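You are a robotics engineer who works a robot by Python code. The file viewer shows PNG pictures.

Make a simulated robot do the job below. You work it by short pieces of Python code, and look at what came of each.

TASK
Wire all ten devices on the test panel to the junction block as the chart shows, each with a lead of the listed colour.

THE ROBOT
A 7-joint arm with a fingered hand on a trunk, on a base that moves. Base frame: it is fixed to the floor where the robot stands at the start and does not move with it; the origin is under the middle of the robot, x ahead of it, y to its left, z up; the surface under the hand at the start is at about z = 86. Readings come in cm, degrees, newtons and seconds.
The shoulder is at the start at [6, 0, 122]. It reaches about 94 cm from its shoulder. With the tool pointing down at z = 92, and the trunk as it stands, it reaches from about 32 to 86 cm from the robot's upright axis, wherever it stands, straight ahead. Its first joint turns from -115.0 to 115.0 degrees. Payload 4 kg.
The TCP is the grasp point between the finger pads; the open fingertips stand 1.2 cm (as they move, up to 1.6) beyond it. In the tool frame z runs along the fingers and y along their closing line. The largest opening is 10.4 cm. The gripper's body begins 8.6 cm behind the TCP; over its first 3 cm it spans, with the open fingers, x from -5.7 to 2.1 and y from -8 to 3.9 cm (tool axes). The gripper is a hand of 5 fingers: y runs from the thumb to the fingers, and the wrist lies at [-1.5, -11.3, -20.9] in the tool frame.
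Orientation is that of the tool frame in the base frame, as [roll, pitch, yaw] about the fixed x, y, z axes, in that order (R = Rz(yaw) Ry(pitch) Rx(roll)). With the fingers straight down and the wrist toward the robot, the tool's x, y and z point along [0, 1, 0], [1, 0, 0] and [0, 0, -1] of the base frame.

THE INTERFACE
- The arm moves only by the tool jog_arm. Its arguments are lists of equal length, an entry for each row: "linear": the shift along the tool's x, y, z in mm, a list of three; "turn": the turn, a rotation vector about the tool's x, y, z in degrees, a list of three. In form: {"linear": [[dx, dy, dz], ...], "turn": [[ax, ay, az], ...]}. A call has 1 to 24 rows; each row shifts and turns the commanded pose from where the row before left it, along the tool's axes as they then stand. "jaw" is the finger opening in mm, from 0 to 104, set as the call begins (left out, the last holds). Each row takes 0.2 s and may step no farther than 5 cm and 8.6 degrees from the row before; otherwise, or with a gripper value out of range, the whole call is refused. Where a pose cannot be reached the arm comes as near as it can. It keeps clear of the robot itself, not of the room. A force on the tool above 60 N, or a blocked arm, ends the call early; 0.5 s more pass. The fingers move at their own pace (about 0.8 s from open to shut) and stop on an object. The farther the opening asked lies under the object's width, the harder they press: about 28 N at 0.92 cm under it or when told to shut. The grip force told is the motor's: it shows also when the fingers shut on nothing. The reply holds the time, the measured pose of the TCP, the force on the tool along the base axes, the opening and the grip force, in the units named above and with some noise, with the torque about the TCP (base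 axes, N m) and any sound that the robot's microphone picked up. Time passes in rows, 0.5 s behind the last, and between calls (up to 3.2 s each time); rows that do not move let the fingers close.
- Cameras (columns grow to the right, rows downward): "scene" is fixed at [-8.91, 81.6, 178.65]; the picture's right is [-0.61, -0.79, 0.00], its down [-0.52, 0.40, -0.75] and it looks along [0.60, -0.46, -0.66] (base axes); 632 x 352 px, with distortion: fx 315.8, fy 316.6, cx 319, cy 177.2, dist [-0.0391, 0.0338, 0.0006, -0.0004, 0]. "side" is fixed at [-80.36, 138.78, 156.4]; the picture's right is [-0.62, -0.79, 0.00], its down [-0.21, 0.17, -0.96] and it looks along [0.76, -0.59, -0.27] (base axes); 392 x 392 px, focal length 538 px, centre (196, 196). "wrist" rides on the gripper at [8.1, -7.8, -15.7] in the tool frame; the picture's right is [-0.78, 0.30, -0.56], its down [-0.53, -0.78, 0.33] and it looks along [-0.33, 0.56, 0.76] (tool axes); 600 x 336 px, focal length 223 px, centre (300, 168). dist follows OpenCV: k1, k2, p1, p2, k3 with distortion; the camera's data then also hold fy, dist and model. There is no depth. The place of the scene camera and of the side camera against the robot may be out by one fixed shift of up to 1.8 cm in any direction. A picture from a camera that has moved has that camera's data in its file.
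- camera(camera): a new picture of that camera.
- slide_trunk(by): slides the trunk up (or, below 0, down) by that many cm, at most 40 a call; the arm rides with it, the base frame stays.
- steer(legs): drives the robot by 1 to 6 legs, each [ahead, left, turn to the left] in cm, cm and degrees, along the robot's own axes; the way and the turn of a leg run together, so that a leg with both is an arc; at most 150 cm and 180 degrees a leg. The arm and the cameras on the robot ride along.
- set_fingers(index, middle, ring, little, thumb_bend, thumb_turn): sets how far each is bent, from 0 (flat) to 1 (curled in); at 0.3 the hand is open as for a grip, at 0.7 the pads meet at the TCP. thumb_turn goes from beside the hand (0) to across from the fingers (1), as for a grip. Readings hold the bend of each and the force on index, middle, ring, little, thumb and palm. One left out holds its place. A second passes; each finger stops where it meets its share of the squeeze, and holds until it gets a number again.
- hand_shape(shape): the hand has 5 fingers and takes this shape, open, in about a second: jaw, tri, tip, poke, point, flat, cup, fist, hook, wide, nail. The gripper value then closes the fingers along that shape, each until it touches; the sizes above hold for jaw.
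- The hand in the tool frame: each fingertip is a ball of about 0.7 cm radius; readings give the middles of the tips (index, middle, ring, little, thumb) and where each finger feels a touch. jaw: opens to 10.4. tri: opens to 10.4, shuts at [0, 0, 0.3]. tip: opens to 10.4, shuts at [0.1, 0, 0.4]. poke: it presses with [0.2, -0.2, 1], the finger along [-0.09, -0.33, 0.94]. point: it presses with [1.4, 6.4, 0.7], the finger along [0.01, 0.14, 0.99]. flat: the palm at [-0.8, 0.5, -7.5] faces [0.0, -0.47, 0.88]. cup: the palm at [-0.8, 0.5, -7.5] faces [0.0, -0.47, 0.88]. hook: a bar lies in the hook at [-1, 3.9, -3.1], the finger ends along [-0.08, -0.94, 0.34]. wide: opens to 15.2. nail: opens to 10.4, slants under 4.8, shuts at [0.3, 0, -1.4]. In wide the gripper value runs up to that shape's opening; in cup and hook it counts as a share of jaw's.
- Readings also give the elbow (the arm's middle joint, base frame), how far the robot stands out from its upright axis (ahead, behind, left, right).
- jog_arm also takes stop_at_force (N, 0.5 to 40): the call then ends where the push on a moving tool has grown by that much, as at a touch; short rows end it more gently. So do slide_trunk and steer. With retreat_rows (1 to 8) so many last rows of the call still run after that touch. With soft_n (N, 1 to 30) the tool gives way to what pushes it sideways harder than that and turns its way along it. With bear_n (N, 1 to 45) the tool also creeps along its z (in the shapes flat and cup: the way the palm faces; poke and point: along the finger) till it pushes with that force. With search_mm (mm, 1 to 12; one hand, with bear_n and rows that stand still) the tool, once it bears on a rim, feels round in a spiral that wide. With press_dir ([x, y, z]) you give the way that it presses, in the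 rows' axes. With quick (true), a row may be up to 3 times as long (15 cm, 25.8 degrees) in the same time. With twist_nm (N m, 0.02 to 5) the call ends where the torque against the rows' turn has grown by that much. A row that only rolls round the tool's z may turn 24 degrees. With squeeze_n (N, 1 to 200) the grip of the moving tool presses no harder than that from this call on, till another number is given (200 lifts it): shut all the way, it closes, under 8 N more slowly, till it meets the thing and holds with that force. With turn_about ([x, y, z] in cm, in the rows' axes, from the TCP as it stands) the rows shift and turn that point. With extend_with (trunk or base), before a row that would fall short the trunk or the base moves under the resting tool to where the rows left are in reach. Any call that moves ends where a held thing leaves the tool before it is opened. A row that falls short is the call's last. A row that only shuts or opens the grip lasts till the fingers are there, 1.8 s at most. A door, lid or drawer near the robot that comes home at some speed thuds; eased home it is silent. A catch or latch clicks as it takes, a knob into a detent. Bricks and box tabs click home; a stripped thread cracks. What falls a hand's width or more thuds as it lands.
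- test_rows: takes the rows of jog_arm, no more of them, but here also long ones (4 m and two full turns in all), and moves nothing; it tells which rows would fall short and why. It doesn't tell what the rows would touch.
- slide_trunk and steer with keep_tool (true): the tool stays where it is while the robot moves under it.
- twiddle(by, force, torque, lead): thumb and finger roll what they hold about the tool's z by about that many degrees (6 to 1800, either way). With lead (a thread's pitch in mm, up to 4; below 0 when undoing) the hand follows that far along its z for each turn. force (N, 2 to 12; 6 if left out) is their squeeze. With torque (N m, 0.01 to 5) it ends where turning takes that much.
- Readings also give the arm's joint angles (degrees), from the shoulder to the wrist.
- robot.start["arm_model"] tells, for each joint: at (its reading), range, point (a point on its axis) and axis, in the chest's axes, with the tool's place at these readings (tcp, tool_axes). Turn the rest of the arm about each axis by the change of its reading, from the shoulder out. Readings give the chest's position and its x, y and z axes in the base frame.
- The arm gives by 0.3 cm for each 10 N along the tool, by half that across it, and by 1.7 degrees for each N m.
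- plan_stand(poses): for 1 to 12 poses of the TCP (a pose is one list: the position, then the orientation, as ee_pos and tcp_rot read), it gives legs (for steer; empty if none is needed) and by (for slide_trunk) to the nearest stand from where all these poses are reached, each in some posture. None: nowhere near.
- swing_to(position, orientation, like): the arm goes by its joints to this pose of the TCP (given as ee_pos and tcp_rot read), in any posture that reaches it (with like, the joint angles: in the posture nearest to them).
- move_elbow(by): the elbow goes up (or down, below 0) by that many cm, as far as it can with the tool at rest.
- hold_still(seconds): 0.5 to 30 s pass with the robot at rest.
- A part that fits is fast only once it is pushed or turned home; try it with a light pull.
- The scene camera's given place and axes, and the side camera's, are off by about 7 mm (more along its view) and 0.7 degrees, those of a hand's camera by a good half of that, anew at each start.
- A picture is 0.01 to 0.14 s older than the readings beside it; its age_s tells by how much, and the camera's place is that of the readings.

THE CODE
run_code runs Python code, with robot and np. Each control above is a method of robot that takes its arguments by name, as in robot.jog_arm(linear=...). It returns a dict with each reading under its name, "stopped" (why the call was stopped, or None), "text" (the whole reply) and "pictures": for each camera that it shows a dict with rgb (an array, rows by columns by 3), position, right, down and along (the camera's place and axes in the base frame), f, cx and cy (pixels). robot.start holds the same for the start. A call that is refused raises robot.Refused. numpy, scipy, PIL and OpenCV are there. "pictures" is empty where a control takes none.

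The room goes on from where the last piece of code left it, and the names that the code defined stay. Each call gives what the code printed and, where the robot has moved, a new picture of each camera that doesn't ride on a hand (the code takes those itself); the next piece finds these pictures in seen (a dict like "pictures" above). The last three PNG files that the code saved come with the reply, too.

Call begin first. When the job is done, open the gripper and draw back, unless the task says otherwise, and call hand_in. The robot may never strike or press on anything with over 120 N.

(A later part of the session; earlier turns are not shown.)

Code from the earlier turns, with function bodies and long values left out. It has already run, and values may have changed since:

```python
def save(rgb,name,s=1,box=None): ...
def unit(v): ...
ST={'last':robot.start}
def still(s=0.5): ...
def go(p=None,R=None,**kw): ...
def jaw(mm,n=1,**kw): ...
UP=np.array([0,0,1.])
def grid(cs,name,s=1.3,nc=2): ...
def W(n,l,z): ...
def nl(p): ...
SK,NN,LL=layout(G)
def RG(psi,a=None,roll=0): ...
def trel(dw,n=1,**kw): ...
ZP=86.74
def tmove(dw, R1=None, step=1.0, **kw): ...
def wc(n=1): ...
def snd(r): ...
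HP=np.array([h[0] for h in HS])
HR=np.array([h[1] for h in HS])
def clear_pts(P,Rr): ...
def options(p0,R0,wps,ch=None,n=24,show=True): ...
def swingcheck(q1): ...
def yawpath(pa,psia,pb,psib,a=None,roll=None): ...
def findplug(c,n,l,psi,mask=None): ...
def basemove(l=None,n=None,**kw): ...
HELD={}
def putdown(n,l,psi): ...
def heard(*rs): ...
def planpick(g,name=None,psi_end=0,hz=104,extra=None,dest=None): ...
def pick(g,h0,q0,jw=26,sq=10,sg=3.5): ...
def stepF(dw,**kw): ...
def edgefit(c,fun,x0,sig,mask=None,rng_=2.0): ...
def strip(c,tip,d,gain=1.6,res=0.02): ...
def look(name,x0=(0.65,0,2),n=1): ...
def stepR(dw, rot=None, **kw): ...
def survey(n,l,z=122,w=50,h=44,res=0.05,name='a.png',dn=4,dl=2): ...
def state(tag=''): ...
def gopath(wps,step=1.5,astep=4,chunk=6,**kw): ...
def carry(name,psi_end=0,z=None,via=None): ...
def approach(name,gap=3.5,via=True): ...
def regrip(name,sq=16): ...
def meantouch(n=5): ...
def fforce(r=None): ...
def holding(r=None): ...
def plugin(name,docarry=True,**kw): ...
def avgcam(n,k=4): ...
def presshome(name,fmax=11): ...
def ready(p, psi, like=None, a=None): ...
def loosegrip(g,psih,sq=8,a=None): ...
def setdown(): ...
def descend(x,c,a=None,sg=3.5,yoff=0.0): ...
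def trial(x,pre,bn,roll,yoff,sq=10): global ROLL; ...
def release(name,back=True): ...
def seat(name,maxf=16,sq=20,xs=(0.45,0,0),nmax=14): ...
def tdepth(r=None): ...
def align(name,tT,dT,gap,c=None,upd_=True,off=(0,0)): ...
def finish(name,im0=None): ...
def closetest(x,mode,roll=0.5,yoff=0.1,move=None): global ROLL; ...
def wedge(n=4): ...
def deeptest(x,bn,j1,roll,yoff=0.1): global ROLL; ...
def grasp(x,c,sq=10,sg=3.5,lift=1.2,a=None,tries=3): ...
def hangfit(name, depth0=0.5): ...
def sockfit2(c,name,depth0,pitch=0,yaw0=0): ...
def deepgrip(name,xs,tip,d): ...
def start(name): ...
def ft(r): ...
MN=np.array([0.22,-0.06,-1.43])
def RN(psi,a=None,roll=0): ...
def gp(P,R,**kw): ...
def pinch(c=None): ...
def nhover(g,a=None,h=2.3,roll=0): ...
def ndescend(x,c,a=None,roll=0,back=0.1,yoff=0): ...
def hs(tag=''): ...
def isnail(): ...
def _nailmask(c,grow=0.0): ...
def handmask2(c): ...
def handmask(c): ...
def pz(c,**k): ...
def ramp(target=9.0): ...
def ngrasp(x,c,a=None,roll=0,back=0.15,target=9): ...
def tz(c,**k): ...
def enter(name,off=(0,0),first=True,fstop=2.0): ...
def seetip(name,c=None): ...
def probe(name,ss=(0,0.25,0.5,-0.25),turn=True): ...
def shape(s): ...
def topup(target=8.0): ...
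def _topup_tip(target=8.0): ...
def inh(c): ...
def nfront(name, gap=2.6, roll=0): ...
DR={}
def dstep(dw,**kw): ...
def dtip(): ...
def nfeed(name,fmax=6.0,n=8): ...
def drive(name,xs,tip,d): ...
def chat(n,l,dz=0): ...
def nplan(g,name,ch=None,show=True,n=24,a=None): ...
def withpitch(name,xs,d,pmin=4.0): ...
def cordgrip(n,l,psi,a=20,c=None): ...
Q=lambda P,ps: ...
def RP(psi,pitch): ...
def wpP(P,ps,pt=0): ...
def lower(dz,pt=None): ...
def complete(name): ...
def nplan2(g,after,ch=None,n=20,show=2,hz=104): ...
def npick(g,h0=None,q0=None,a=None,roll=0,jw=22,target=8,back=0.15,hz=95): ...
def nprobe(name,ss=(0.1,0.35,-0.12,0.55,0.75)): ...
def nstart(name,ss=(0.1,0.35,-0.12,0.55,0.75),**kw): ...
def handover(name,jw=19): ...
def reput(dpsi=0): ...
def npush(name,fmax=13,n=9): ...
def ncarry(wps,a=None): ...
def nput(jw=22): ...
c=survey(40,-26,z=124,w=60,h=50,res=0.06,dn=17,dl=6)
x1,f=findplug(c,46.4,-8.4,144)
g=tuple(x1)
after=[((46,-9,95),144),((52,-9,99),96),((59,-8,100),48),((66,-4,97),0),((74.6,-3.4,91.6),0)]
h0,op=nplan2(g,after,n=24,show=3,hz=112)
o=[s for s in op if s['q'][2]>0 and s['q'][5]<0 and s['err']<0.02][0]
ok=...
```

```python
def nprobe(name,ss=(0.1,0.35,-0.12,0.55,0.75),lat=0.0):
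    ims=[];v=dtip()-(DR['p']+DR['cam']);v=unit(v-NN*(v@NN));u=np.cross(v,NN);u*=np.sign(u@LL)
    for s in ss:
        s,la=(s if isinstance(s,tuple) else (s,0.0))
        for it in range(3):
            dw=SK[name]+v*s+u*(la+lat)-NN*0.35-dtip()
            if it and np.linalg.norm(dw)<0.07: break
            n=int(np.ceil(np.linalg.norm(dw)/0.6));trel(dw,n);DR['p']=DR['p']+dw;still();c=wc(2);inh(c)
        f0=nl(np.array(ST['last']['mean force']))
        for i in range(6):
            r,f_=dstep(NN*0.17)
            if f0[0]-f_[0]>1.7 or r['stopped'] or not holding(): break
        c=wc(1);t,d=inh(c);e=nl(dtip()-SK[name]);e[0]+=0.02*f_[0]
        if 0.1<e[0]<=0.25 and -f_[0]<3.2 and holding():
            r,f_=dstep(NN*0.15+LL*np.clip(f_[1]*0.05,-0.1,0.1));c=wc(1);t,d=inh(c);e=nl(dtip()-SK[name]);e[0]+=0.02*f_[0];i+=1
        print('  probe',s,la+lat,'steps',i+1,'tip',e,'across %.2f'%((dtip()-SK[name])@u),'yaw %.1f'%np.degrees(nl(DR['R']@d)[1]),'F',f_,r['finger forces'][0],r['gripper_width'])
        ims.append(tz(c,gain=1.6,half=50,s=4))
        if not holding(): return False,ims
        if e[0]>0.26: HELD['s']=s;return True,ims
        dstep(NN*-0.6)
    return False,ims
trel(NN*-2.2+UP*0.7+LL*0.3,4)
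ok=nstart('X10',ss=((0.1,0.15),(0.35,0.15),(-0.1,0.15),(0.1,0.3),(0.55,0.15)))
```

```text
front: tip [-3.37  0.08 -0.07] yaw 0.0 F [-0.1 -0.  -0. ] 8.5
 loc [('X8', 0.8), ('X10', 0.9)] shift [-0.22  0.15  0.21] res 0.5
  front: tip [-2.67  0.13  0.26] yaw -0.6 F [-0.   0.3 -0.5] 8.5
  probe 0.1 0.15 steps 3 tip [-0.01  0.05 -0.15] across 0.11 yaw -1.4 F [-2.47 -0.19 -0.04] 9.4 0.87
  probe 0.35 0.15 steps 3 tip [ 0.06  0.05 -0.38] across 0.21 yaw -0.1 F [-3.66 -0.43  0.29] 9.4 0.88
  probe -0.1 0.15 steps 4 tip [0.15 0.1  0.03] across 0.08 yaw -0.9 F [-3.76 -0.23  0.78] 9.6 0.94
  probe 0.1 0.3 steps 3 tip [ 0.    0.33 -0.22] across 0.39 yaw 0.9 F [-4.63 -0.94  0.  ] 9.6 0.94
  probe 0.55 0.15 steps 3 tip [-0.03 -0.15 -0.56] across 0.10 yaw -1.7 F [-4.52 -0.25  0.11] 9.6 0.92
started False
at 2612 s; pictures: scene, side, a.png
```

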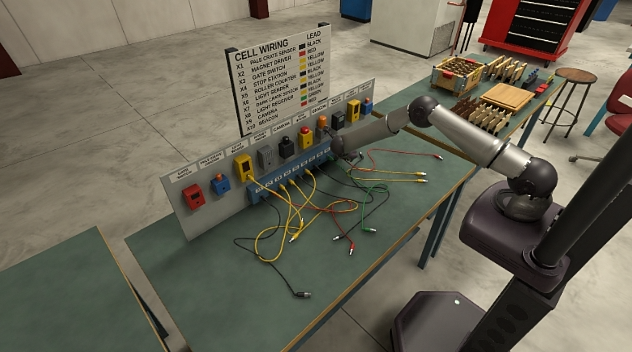

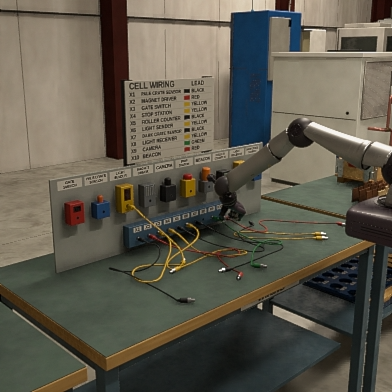

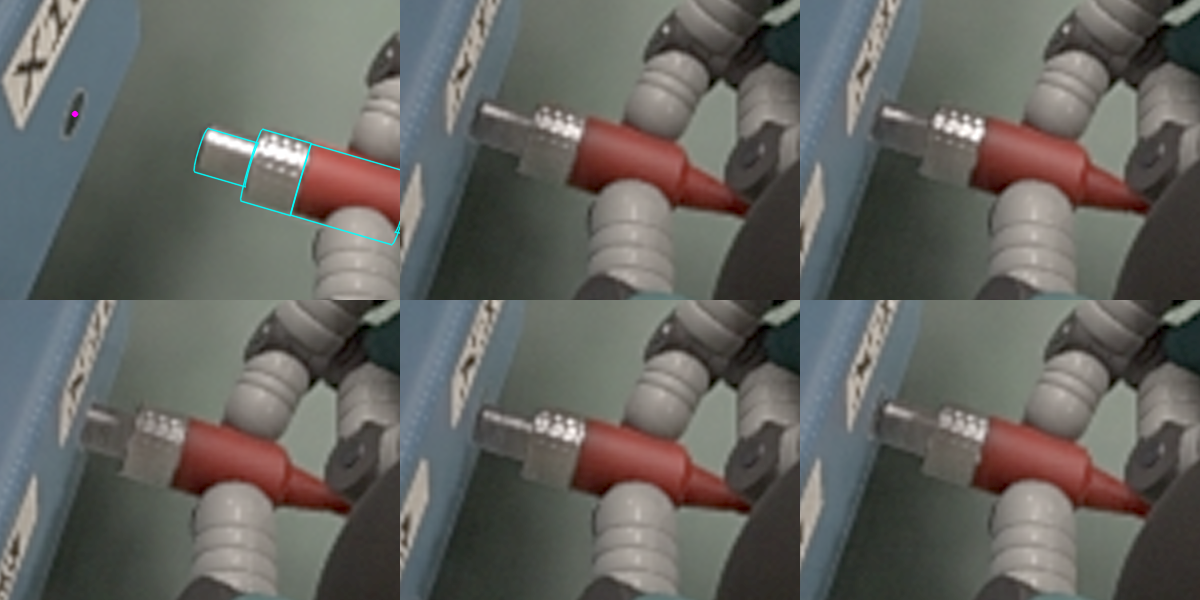

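```python
ok,ims=nprobe('X10',((-0.28,0.12),(-0.48,0.12),(-0.7,0.1)))
if ok:
    ok,i2=nfeed('X10',fmax=8,n=6);ims+=i2
grid(ims,'a.png',1,3);print(ok,ST['last']['finger forces'])
```

```text
probe -0.28 0.12 steps 3 tip [0.08 0.23 0.2 ] across 0.12 yaw -0.6 F [-2.2  -0.95  0.56] 9.5 0.92
  probe -0.48 0.12 steps 3 tip [0.13 0.21 0.38] across 0.03 yaw -2.0 F [-3.22 -0.99  0.  ] 9.5 0.92
  probe -0.7 0.1 steps 3 tip [-0.03  0.45  0.59] across 0.16 yaw 0.5 F [-4.95 -0.37 -0.18] 9.5 0.92
False [8.8, 0.0, 0.0, 0.0, 8.6, 0.1]
at 2628 s; pictures: scene, side, a.png
```

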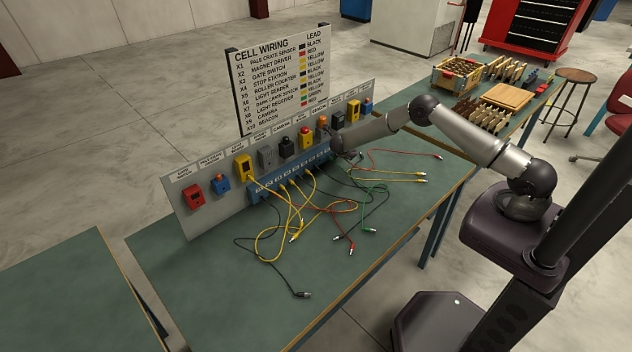

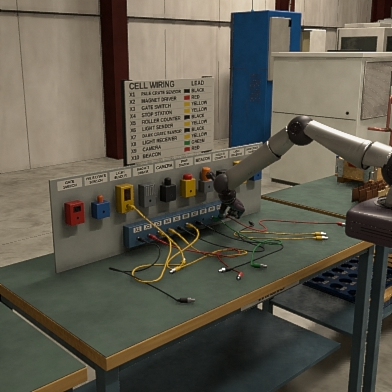

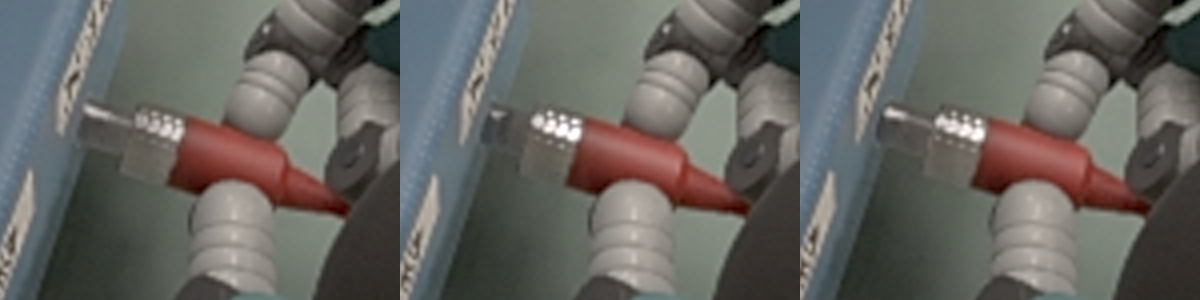

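```python
def nprobe1(name,s,la=0.0):
    v=dtip()-(DR['p']+DR['cam']);v=unit(v-NN*(v@NN));u=np.cross(v,NN);u*=np.sign(u@LL)
    for it in range(3):
        dw=SK[name]+v*s+u*la-NN*0.35-dtip()
        if it and np.linalg.norm(dw)<0.07: break
        n=int(np.ceil(np.linalg.norm(dw)/0.6));trel(dw,n);DR['p']=DR['p']+dw;still();c=wc(2);inh(c)
    f0=nl(np.array(ST['last']['mean force']));f_=f0;ims=[]
    for i in range(7):
        df=f_-f0 if f0[0]-f_[0]>1.2 else np.zeros(3)
        r,f_=dstep(NN*0.15+LL*np.clip(df[1]*0.07,-0.1,0.1)+UP*np.clip(df[2]*0.07,-0.1,0.1))
        if f0[0]-f_[0]>1.2:
            c=wc(1);t,d=inh(c);e=nl(dtip()-SK[name]);e[0]+=0.02*f_[0];print('   ',i,e,f_);ims.append(tz(c,gain=1.6,half=50,s=4))
        if f0[0]-f_[0]>4.2 or r['stopped'] or not holding(): break
    return ims
ims=nprobe1('X10',-0.4,0.0);grid(ims,'a.png',1,3)
```

```text
3 [0.17 0.13 0.36] [-2.29  0.46 -0.25]
    4 [0.23 0.19 0.36] [-4.59 -0.16  0.47]
at 2635 s; pictures: scene, side, a.png
```

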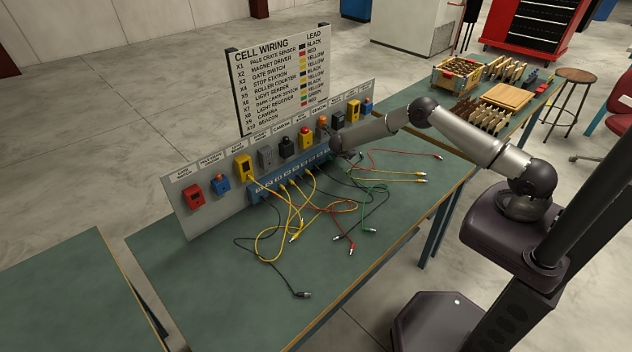

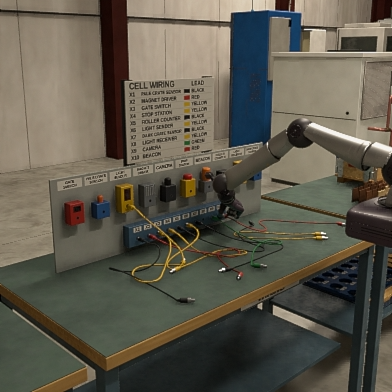

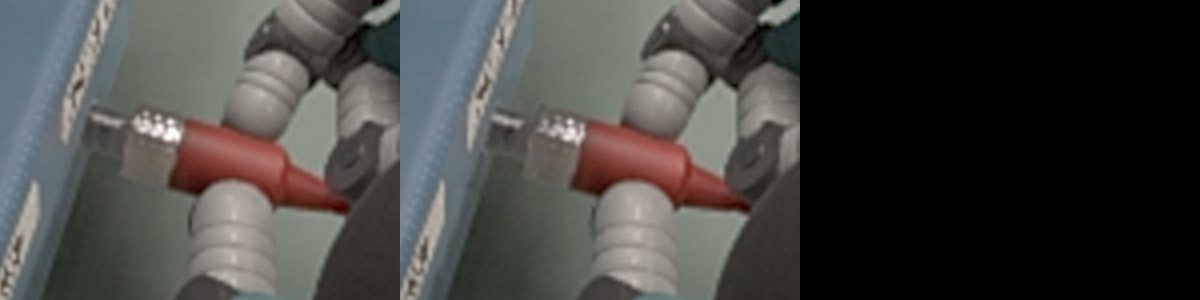

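```python
ok,i2=nfeed('X10',fmax=8.5,n=6);grid(i2,'a.png',1.3,1);print(ok,ST['last']['finger forces'])
```

```text
feed: pinch [-3.25  0.12  0.49] tip [0.34 0.22 0.29] yaw 0.5 F [-5.51 -0.59  0.69] 9.6 0.91 
  feed: pinch [-3.12  0.12  0.41] tip [0.44 0.22 0.22] yaw 1.1 F [-6.73 -1.1   0.79] 10.2 0.91 
  feed: pinch [-2.99  0.09  0.35] tip [0.49 0.17 0.16] yaw 1.1 F [-8.01 -1.1   1.05] 9.3 0.91 
  feed: pinch [-2.86  0.03  0.28] tip [0.47 0.13 0.2 ] yaw 1.1 F [-8.78 -1.01  0.6 ] 9.3 0.91 
  feed: pinch [-2.86 -0.02  0.32] tip [0.48 0.07 0.13] yaw 1.1 F [-9.13  0.58  1.31] 9.3 0.91 
  feed: pinch [-2.86 -0.07  0.25] tip [0.48 0.1  0.18] yaw 1.1 F [-9.03  1.02  1.46] 9.3 0.91 
True [9.3, 0.0, 0.0, 0.0, 12.9, 0.1]
at 2640 s; pictures: scene, side, a.png
```

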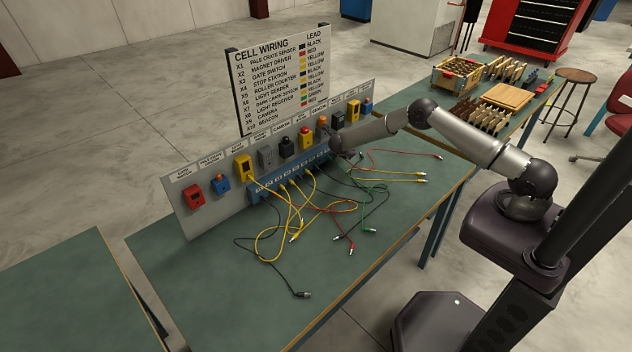

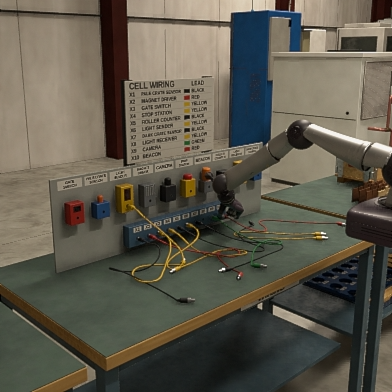

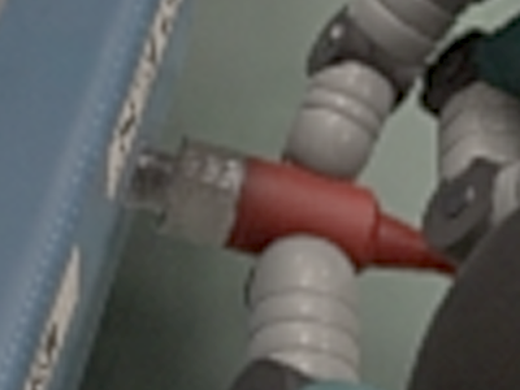

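```python
def handover(name,jw=None):
    jw=jw or (16 if name.startswith('X') else 21)
    f_=nl(np.array(ST['last']['mean force']));trel(NN*min(f_[0]+2,0)*0.04);r=jaw(jw,4);print('   open',r['finger forces'],r['gripper_width'],r.get('touch'),heard(r))
    if r['gripper_width']<1.45: r=jaw(19,3)
    r=tmove(UP*3.2-NN*1.6,step=0.8,stop_at_force=4)
    if r['stopped']: print('   !!',r['stopped'])
    shape('tip');jaw(24,4)
    return hangfit(name,0.6)
complete('X10')
```

```text
open [0.0, 0.1, 0.0, 0.0, 5.9, 0.0] 1.65 [None, None, None, None, [-0.04, -4.65, -1.65]] 
   hang: views [0.5  0.02 2.96] [ 0.49 -0.    3.47] pitch 1.6 yaw 3.6 -> [0.53 0.05 4.05]
   deep grip w 1.38 [10.1, 0.0, 0.0, 0.1, 9.5, 0.0] (array([0.13, 0.13]), array([0.27, 0.08])) [-0.55 -0.92  0.46]
   seen [ 0.57  0.03 -2.09] pinch [-2.94 -0.09 -0.14] | push 0.24 [-7.29 -0.57 -0.1 ] 18.6  
   seen [0.6  0.03 0.87] pinch [-2.88 -0.23 -0.08] | push 0.24 [-9.55 -0.49  0.12] 18.6  
   seen [ 0.64  0.02 -0.03] pinch [-2.8  -0.18 -0.09] | push 0.24 [-12.78  -0.56   0.11] 18.3  
   seen [ 0.75  0.03 -0.03] pinch [-2.66 -0.18 -0.09] | push 0.24 [-10.76  -0.37  -1.13] 17.9 snap 
   seen [ 1.15  0.02 -0.03] pinch [-2.29 -0.17 -0.01] | push 0.2 [-15.15  -0.1   -0.45] 19.0  
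 released; depth fit [1.1  0.02 0.39]   
RESULT X10 True
 tcp [71.93 -3.64 94.8 ] q [ -5.  68.  13.  68. 100. -55. -10.] clear 23.0 4.7 w 2.72 ff 0.0 [0.0, 0.1, 0.0, 0.0, 0.0, 0.0]
at 2676 s; pictures: scene, side, b.png, a.png
```

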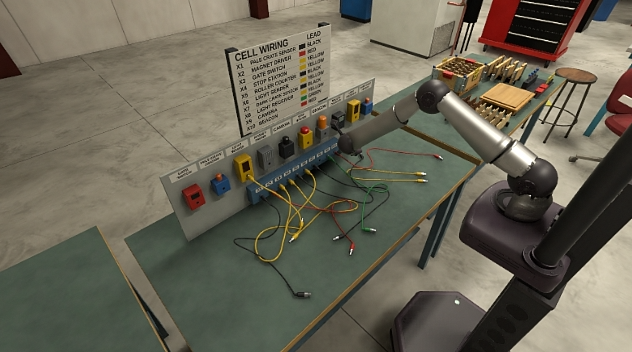

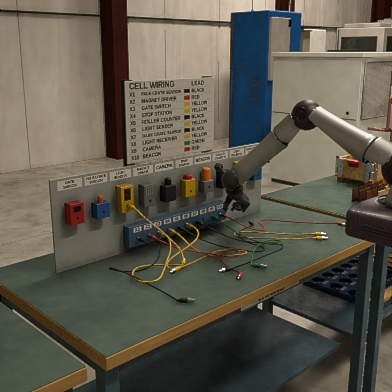

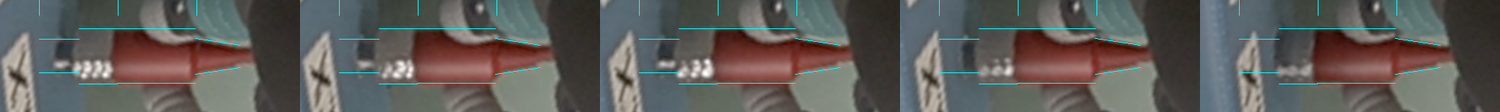

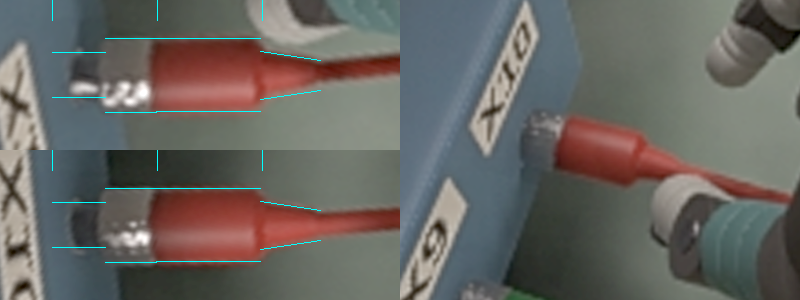

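```python
go(W(56,-6,108),RG(0),step=2.5)
c=survey(40,-18,z=124,w=60,h=50,res=0.06,dn=17,dl=6);save(c['rgb'],'b.png',1.6)
```

```text
survey tcp [ 37.18 -20.1  105.02] q [ 68.  18.  38. 131. 145. -14. -78.] clear 47.4 18.4 w 2.72 ff 0.1 [0.0, 0.1, 0.1, 0.0, 0.0, 0.0]
at 2682 s; pictures: scene, side, a.png, b.png
```

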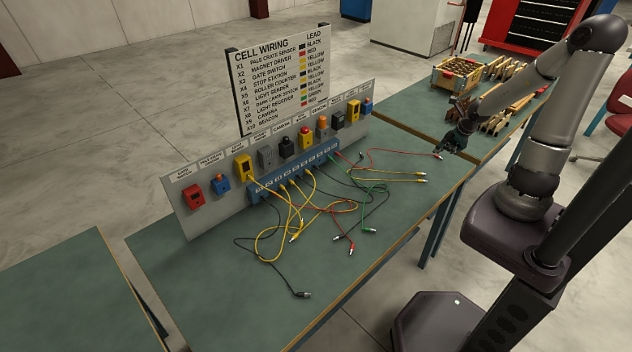

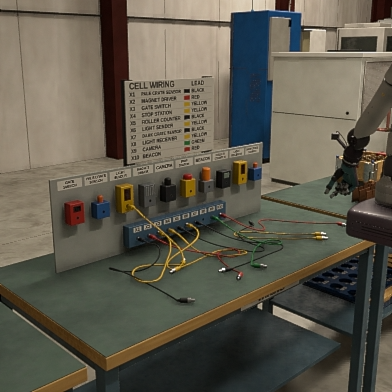

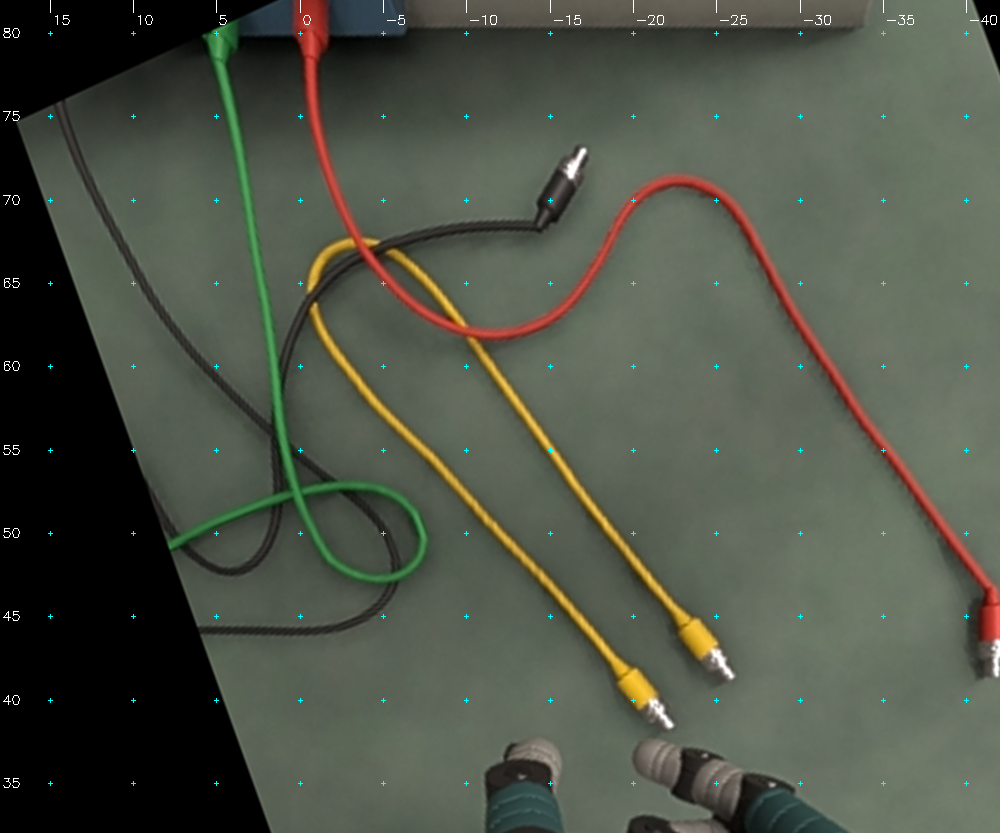

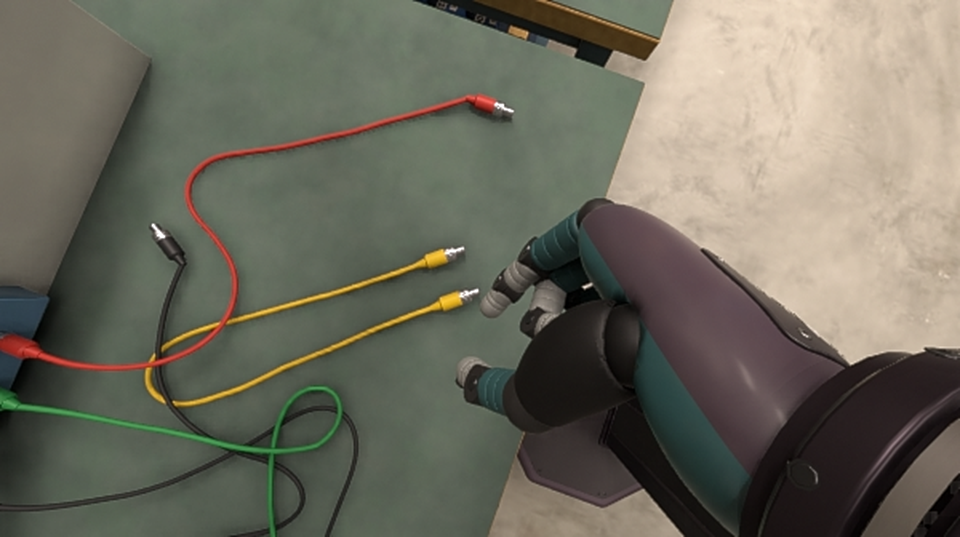

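```python
x1,f=findplug(c,70.3,-15.4,-27);print(x1,f);g=tuple(x1)
R_=RN(g[2],27)
for z in(95,89,ZP): print(clear_pts(W(g[0],g[1],z)-R_@MN+HP@R_.T,HR).round(1))
after=[((68,-14,94),g[2]),((66,-10,101),-10),((69,-7.3,105),0),((74.6,-7.3,104.2),0)]
go(W(48,-18,112),step=2.5)
h0,op=nplan2(g,after,n=24,show=3,hz=108)
o=[s for s in op if s['q'][2]>0 and s['q'][5]<0 and s['err']<0.02][0];print(swingcheck(o['q0']))
ok=npick(g,h0,o['q0'],a=27,jw=21,back=0.15,hz=92);print(ok)
```

```text
[ 69.87 -15.37 -31.81] 0.12337632063168423
[0.3 3.4 5.1 5.8 6.3 8.4 9.7 8.8 8.6 6.6]
[0.3 3.4 5.1 6.  5.6 4.1 3.7 2.8 2.6 3. ]
[0.3 3.4 5.1 5.9 3.3 1.9 1.4 0.6 0.3 0.8]
   [ 12.  43.  26.  94. 108. -75.   2.] -> [  6.  64.  27.  60.  99. -62. -32.] {'margin': 37.41, 'err': 0.0, 'arm': 16.57, 'hand': 0.03, 'elbow': 122.74, 'trav': 122.26, 'score': 52.78}
   [-53.  85. -90.  94.  46.  56. 106.] -> [-37.  87. -81.  60.  50.  48.  92.] {'margin': 37.42, 'err': 0.0, 'arm': 15.08, 'hand': 0.03, 'elbow': 112.29, 'trav': 124.14, 'score': 39.96}
   [ -53.   92.  -96.   94. -125.  -62.  -79.] -> [ -37.   92.  -90.   60. -119.  -52.  -91.] {'margin': 37.41, 'err': 0.0, 'arm': 14.45, 'hand': 0.03, 'elbow': 110.74, 'trav': 126.5, 'score': 38.01}
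(np.float64(34.42177770081973), np.float64(19.42643889532125), np.float64(106.8988990037644), np.float64(55.99330941959858))
over tcp [ 69.04 -14.9   90.66] q [  6.  79.  23.  49. 108. -76. -14.] clear 17.4 1.6 w 2.02 ff 0.0 [0.0, 0.1, 0.1, 0.0, 0.0, 0.1]  
plug [ 69.89 -15.1  -29.61] 0.159
touch [ 69.95 -15.4   86.83] stopped in row 9: th [0.1, 0.1, 0.0, 0.0, 0.6, 0.1] [None, None, None, None, [-0.16, -2.09, -0.75]]
  bear z [ 69.87 -15.27  86.84] w 2.09 ff 0.1 [0.1, 0.1, 0.0, 0.0, 2.8, 0.1] touch [None, None, None, None, [-0.24, -2.11, -0.72]] F [ 1.1 -0.3  2.6]  
  shut z [ 69.84 -15.33  86.76] w 0.98 ff 5.2 [6.1, 0.0, 0.0, 0.1, 6.1, 0.0] touch [[0.21, 0.85, -1.24], None, None, None, [0.14, -0.95, -1.37]] F [ 0.3 -0.4  2.6]  
  lift z [ 69.86 -15.23  87.41] w 0.91 ff 9.1 [8.3, 0.1, 0.1, 0.1, 8.5, 0.0] touch [[0.26, 0.63, -1.32], None, None, None, [0.18, -0.87, -1.37]] F [-0.  -0.1 -0.4]  
  in hand [ 3.2  -0.34  0.15] [ 0.89 -0.06  0.45] [ 0.12 -0.06  0.32] [ 0.01  0.08 -3.54]
True
at 2706 s; pictures: scene, side, a.png
```

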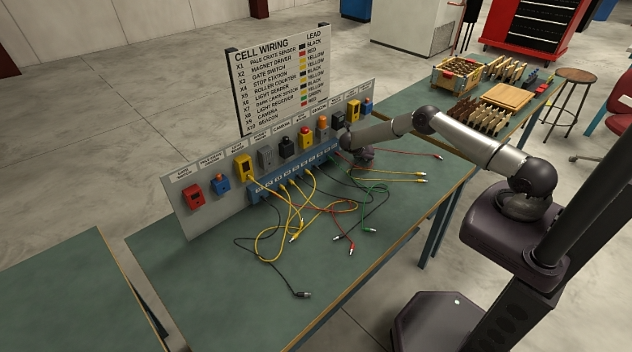

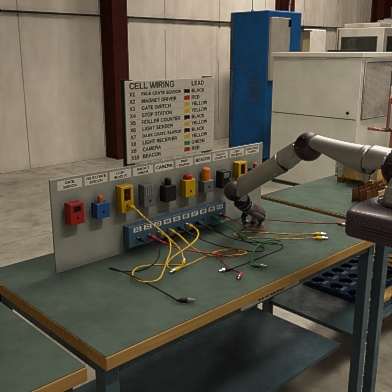

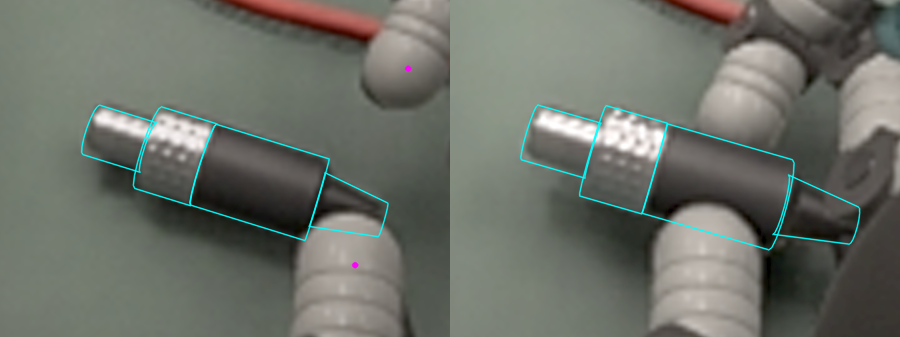

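```python
def nprobe(name,ss=(0.1,0.4,-0.2,0.65,-0.45),lat=0.0):
    ims=[];v=dtip()-(DR['p']+DR['cam']);v=unit(v-NN*(v@NN));u=np.cross(v,NN);u*=np.sign(u@LL)
    for s in ss:
        s,la=(s if isinstance(s,tuple) else (s,0.0))
        for it in range(3):
            dw=SK[name]+v*s+u*(la+lat)-NN*0.35-dtip()
            if it and np.linalg.norm(dw)<0.07: break
            n=int(np.ceil(np.linalg.norm(dw)/0.6));trel(dw,n);DR['p']=DR['p']+dw;still();c=wc(2);inh(c)
        f0=nl(np.array(ST['last']['mean force']));f_=f0;log=[]
        for i in range(7):
            df=f_-f0 if f0[0]-f_[0]>1.2 else np.zeros(3)
            r,f_=dstep(NN*0.15+LL*np.clip(df[1]*0.07,-0.1,0.1)+UP*np.clip(df[2]*0.07,-0.1,0.1))
            if f0[0]-f_[0]>0.8: log.append((f_-f0).round(1).tolist())
            if f0[0]-f_[0]>3.3 or r['stopped'] or not holding(): break
        c=wc(2);t,d=inh(c);e=nl(dtip()-SK[name]);e[0]+=0.02*f_[0]
        print('  probe',s,la+lat,'steps',i+1,'tip',e,'across %.2f'%((dtip()-SK[name])@u),'yaw %.1f'%np.degrees(nl(DR['R']@d)[1]),log,r['finger forces'][0],r['gripper_width'])
        ims.append(tz(c,gain=1.6,half=50,s=4))
        if not holding(): return False,ims
        if e[0]>0.27: HELD['s']=s;return True,ims
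        dstep(NN*-0.65)
    return False,ims
def nstart(name,ss=(0.1,0.4,-0.2,0.65,-0.45),lat=0.03,**kw):
    im0=nfront(name,**kw)
    if im0 is None: return False
    ok,ims=nprobe(name,ss,lat);ims=[im0]+ims
    if ok:
        ok,i2=nfeed(name,fmax=8.5,n=6);ims+=i2
    grid(ims,'a.png',1,3);print('started',ok);return ok
ok=ncarry([((67,-14,92),-25),((65,-11,99),-10),((68,-7.5,105),0)],a=27)
if ok: ok=nstart('roller');state()
```

```text
carry [ 66.9 -14.1  92. ] w 0.9 8.3 F [ 0.8 -0.3 -0.5] clear [20.  4.]
 carry [ 65.2 -10.9  99. ] w 0.89 8.5 F [ 0.6  0.  -0.2] clear [26.7  8.1]
 carry [ 67.8  -7.4 105.1] w 0.86 8.9 F [ 0.3 -0.1 -0.9] clear [28.4  8.7]
  front: tip [-3.18 -0.06  0.14] yaw -2.7 F [-0.1 -0.2 -0.4] 4.7
 loc [('roller', 0.7), ('receiver', 0.96)] shift [ 0.04  0.01 -0.02] res 0.2
  front: tip [-2.51 -0.05 -0.08] yaw 0.0 F [-0.2 -0.   0.1] 5.0
  probe 0.1 0.03 steps 7 tip [ 0.51  0.1  -0.09] across 0.13 yaw 1.4 [[-1.6, 0.5, -0.1], [-3.1, 0.0, 0.4], [-4.6, 0.5, 0.2]] 9.6 0.84
  feed: pinch [-2.7  -0.09 -0.03] tip [0.66 0.01 0.02] yaw 0.3 F [-3.93  0.19 -0.67] 9.5 0.84 
started True
 tcp [ 74.87  -7.38 102.94] q [  6.  65.  29.  58. 101. -66. -36.] clear 23.1 2.2 w 0.84 ff 10.0 [9.5, 0.1, 0.0, 0.0, 9.3, 0.0]
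at 2726 s; pictures: scene, side, a.png
```

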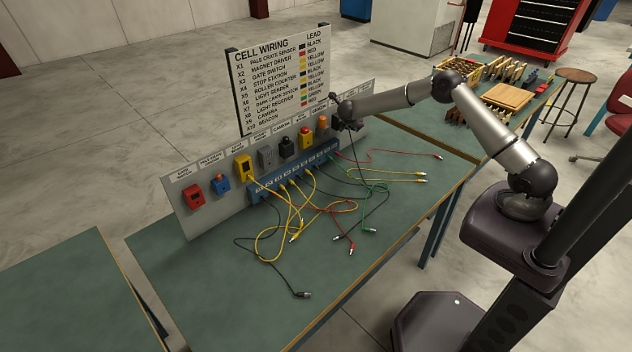

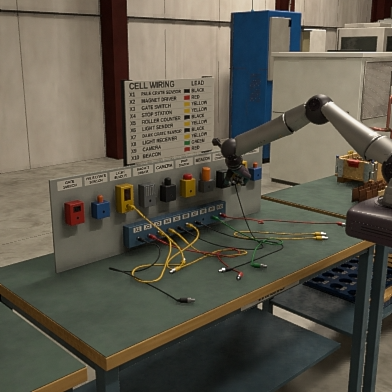

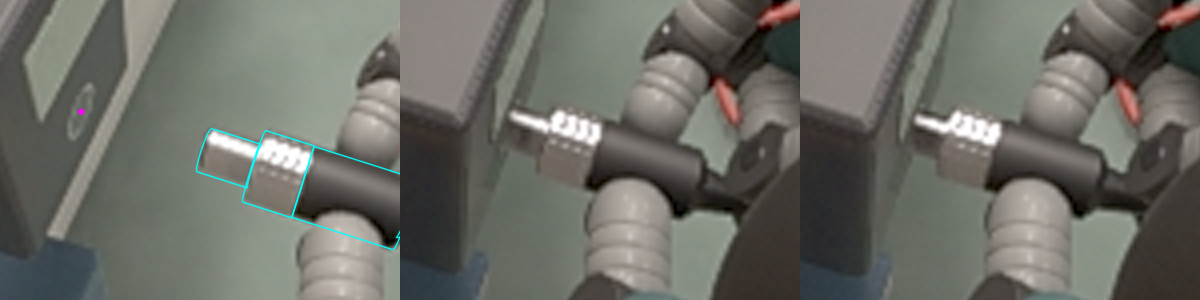

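```python
def nfeed(name,fmax=7.3,n=8):
    f_=nl(np.array(ST['last']['mean force']))
    for i in range(n):
        pm=nl(DR['p']+DR['R']@MN-SK[name]);up=np.clip(0.08-pm[2],-0.1,0.1)*(1 if abs(f_[2]+0.4)<1.2 else 0)+np.clip((f_[2]+0.4)*0.03,-0.1,0.1)
        r,f_=dstep(NN*(0.13 if -f_[0]<7.3 else 0.0)+LL*np.clip(f_[1]*0.05,-0.1,0.1)+UP*up)
        c=wc(1);t,d=inh(c);e=nl(dtip()-SK[name]);e[0]+=0.02*f_[0]
        print('  feed: pinch',pm,'tip',e,'yaw %.1f'%np.degrees(nl(DR['R']@d)[1]),'F',f_,r['finger forces'][0],r['finger forces'][4],r['gripper_width'],heard(r))
        if not holding() or abs(f_[2])>3.5 or (e[0]>0.5 and -f_[0]>6.5) or -f_[0]>9.5 or e[0]>0.85: break
    HELD['depth']=e[0]
    return e[0]>0.42 and holding(),[tz(c,gain=1.6,half=50,s=4)]
ok,_=nfeed('roller')
if ok: complete('roller')
```

```text
feed: pinch [-2.57 -0.08  0.07] tip [0.69 0.1  0.02] yaw 1.7 F [-5.86  0.26 -0.3 ] 9.8 9.7 0.83 
  feed: pinch [-2.44 -0.07  0.07] tip [0.77 0.13 0.03] yaw 2.0 F [-7.36  0.14 -0.44] 9.9 9.4 0.83 
   open [0.1, 0.0, 0.0, 0.1, 0.0, 0.0] 2.14 None 
   hang: views [0.6  0.03 0.9 ] [ 0.6  -0.02  0.9 ] pitch 0.0 yaw 0.9 -> [0.61 0.02 0.9 ]
   deep grip w 1.73 [8.5, 0.1, 0.0, 0.0, 8.5, 0.0] (array([0.08, 0.08]), array([0.27, 0.02])) [ 0.37 -0.2   0.03]
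   seen [ 0.73 -0.    4.09] pinch [-2.71 -0.09 -0.24] | push 0.0 [-5.9  -0.29 -0.53] 16.7  
no sockets
   seen [ 0.67 -0.02  1.9 ] pinch [-2.7  -0.08 -0.42] | push 0.24 [-9.11 -0.13 -0.35] 17.2  
no sockets
   seen [ 0.74  0.05 -2.34] pinch [-2.64  0.19 -0.46] | push 0.24 [-12.26   0.47  -0.68] 16.9  
no sockets
   seen [ 0.83  0.07 -1.44] pinch [-2.48  0.17 -0.38] | push 0.24 [-11.19   0.65  -1.25] 16.8 snap 
no sockets
   seen [ 1.1  -0.03 -2.21] pinch [-2.19  0.1  -0.4 ] | push 0.2 [-13.33  -0.44  -1.31] 17.4  
 released; depth fit [ 1.13  0.06 -2.57]   
RESULT roller True
 tcp [ 71.98  -7.17 107.14] q [  7.  56.  28.  71.  97. -66. -21.] clear 26.6 5.2 w 2.64 ff 0.0 [0.1, 0.0, 0.0, 0.0, 0.1, 0.0]
at 2766 s; pictures: scene, side, b.png, a.png
```

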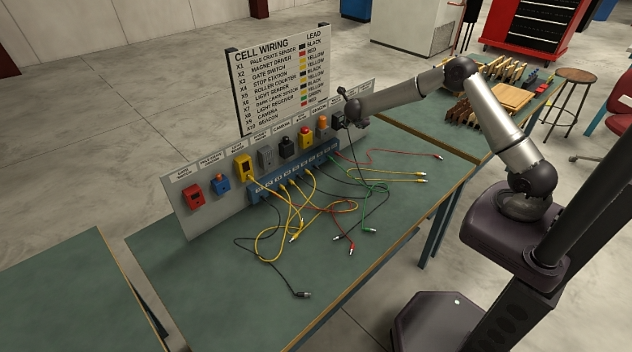

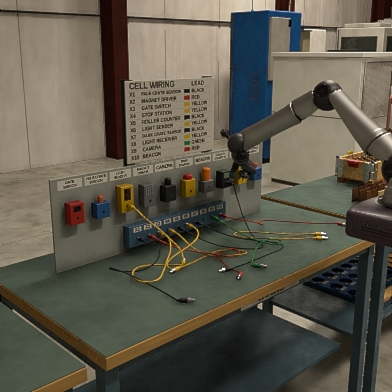

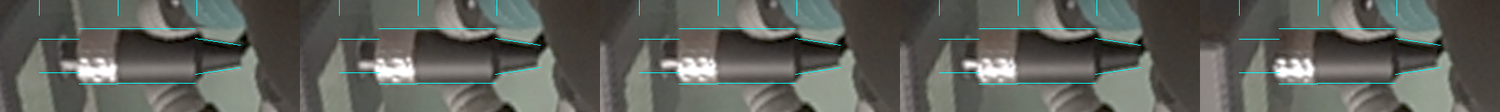

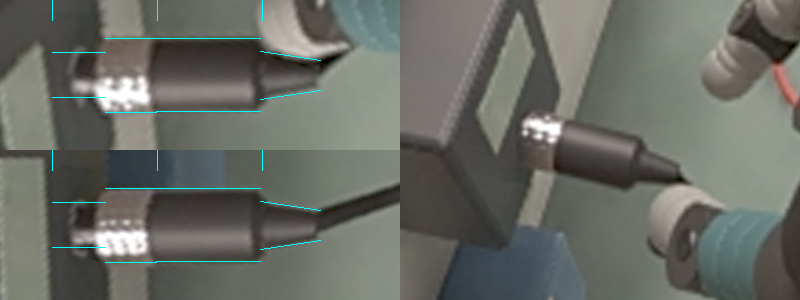

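```python
go(W(58,-9,114),RG(0),step=2.5)
c=survey(40,-16,z=126,w=60,h=50,res=0.06,dn=17,dl=6);save(c['rgb'],'b.png',1.6)
```

```text
survey tcp [ 37.38 -18.2  106.66] q [ 73.  15.  47. 132. 147. -18. -76.] clear 48.9 20.2 w 2.64 ff 0.1 [0.0, 0.0, 0.1, 0.0, 0.0, 0.1]
at 2772 s; pictures: scene, side, a.png, b.png
```

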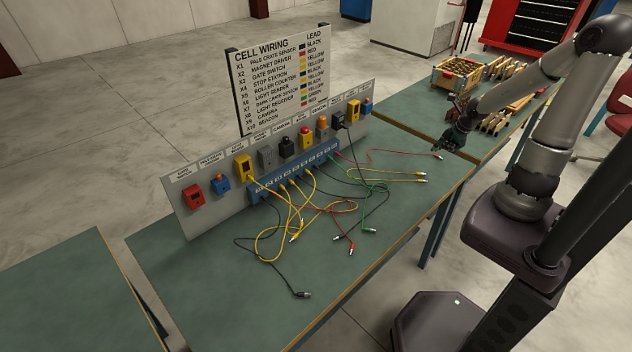

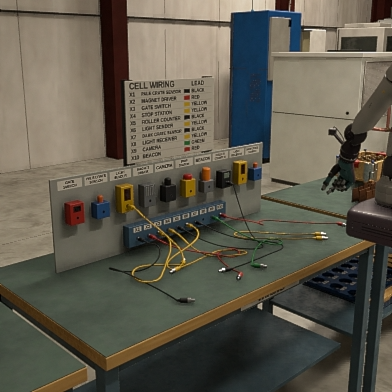

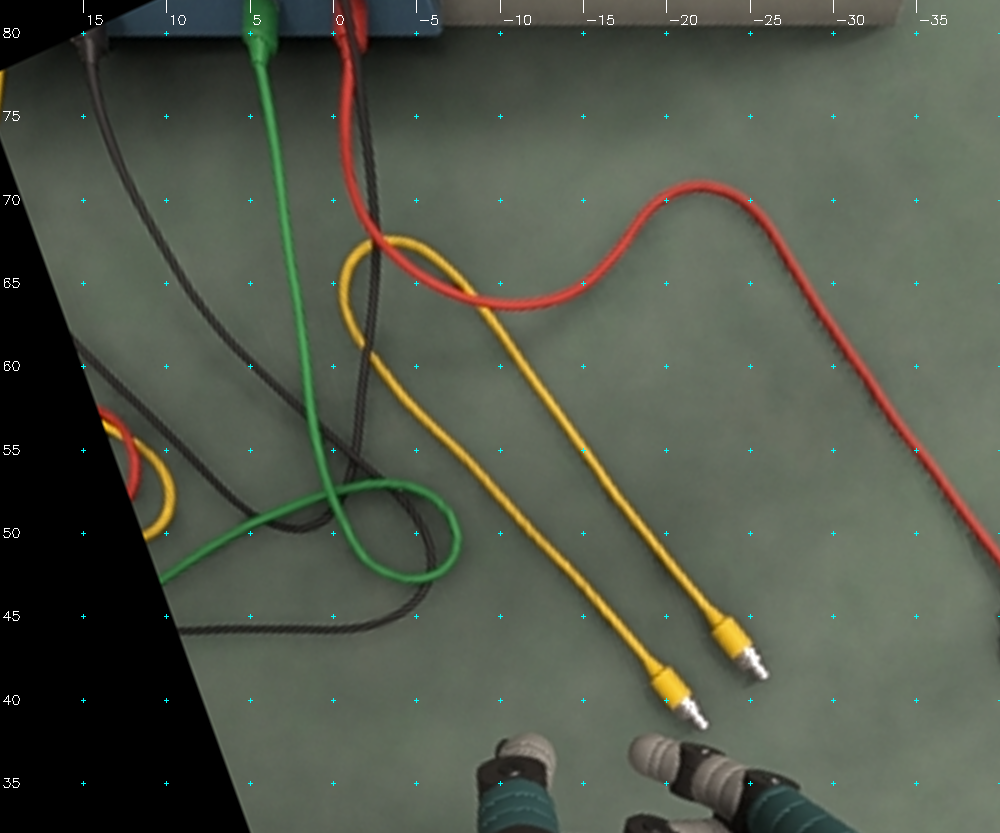

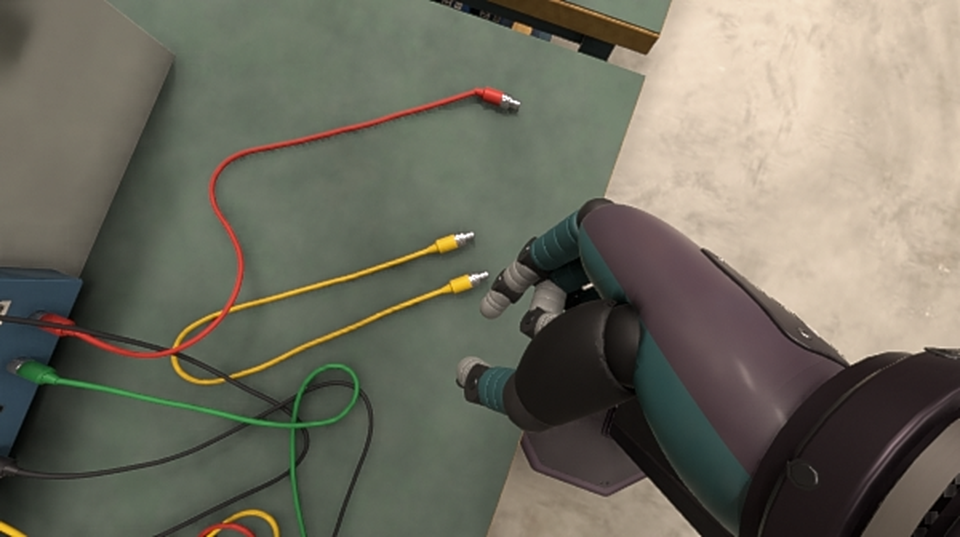

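```python
x1,f=findplug(c,43.7,-24,-143);print(x1,f)
def turnpath(g,dest,z=100):
    k=int(max(1,np.ceil(abs(g[2])/50)));a=np.array([g[0],g[1],94.0]);b=np.array(dest,float)
    return [(tuple(a),g[2])]+[(tuple(np.r_[(a+(b-a)*i/k)[:2],max(z,(a+(b-a)*i/k)[2])]),g[2]*(1-i/k)) for i in range(1,k+1)]
for psi in(x1[2],x1[2]+360):
    for bn,bl in((-2.6,-4),(-2.6,-20),(-2.6,-32)):
        g=(x1[0],x1[1],psi);print(round(psi),bn,bl)
        nplan2(g,turnpath(g,(62,-18,105))+[((74.6,-17.1,104.2),0)],chat(bn,bl),n=16,show=2,hz=110)
```

```text
[  43.89  -23.67 -140.47] 0.3622096059073218
-140 -2.6 -4
-140 -2.6 -20
-140 -2.6 -32
   [ 13.  59.  40.  66.  -6. 106. -93.] -> [  -8.   75.   43.   45.  -90.   81. -172.] {'margin': 0.0, 'err': 0.66, 'arm': 20.68, 'hand': 0.03, 'elbow': 126.31, 'trav': 169.32, 'score': -309.46}
220 -2.6 -4
220 -2.6 -20
220 -2.6 -32
   [ 16.  62.  48.  66. -11. 107. -89.] -> [ -8.  77.  47.  41.  85. -83. -31.] {'margin': 13.2, 'err': 0.0, 'arm': 20.14, 'hand': 0.03, 'elbow': 124.97, 'trav': 255.62, 'score': 27.12}
   [   0.   54.   15.   66.    8.  106. -105.] -> [-35.  74. -33.  41. 164. -62. -46.] {'margin': 0.0, 'err': 0.01, 'arm': 20.73, 'hand': 0.03, 'elbow': 129.0, 'trav': 346.41, 'score': 13.37}
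at 2772 s; pictures: none, as the robot has not moved
```

```python
def choose(op):
    op=[s for s in op if s['err']<0.02 and s['margin']>5]
    g_=[s for s in op if s['q'][2]>-10 and s['q'][5]<0]
    return (g_ or op)[0]
go(W(46,-10,116),RG(40),step=2.5);basemove(l=-34,n=-3.0)
g=(x1[0],x1[1],x1[2]+360);after=turnpath(g,(60,-20,105))
h0,op=nplan2(g,after,n=24,show=3,hz=110);o=choose(op);print(swingcheck(o['q0']))
ok=npick(g,h0,o['q0'],a=28,jw=21,back=0.15);print(ok)
```

```text
base [ -2.8  -33.97   0.12 121.91] None
   [ 13.  62.  47.  65. -10. 106. -87.] -> [  4.  63.  54.  84.  85. -89.  -7.] {'margin': 13.47, 'err': 0.0, 'arm': 20.08, 'hand': 0.03, 'elbow': 124.81, 'trav': 218.41, 'score': 28.53}
(np.float64(27.34049268251561), np.float64(15.98673064968526), np.float64(109.99671698306597), np.float64(47.66252543663475))
over tcp [ 44.71 -23.08  93.52] q [ 12.  76.  42.  65. -17.  89. -96.] clear 21.5 8.3 w 2.17 ff 0.1 [0.0, 0.1, 0.0, 0.1, 0.0, 0.0]  
plug [ 43.86 -23.61 217.24] 0.359
touch [ 43.82 -23.87  86.83] stopped in row 8: th [0.0, 0.0, 0.1, 0.0, 0.1, 0.1] None
  bear z [ 43.87 -23.8   86.81] w 2.11 ff 0.2 [1.0, 0.0, 0.0, 0.0, 1.4, 0.1] touch [[-0.28, 2.1, -0.75], None, None, None, [-0.26, -2.1, -0.71]] F [ 0.4 -1.   3.1]  
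  shut z [ 43.86 -23.8   86.8 ] w 1.0 ff 4.7 [7.0, 0.0, 0.0, 0.1, 6.4, 0.1] touch [[0.2, 0.85, -1.23], None, None, None, [0.18, -0.79, -1.4]] F [0.1 0.2 2.6]  
  lift z [ 43.78 -23.63  87.65] w 0.92 ff 8.0 [7.0, 0.0, 0.0, 0.1, 7.2, 0.0] touch [[0.29, 0.7, -1.3], None, None, None, [0.18, -0.76, -1.34]] F [-0.1 -0.   0.1]  
  in hand [ 3.17 -0.37  0.2 ] [ 0.88 -0.09  0.47] [ 0.04 -0.16 -5.36] [-0.01  0.   -0.32]
True
at 2800 s; pictures: scene, side, a.png
```

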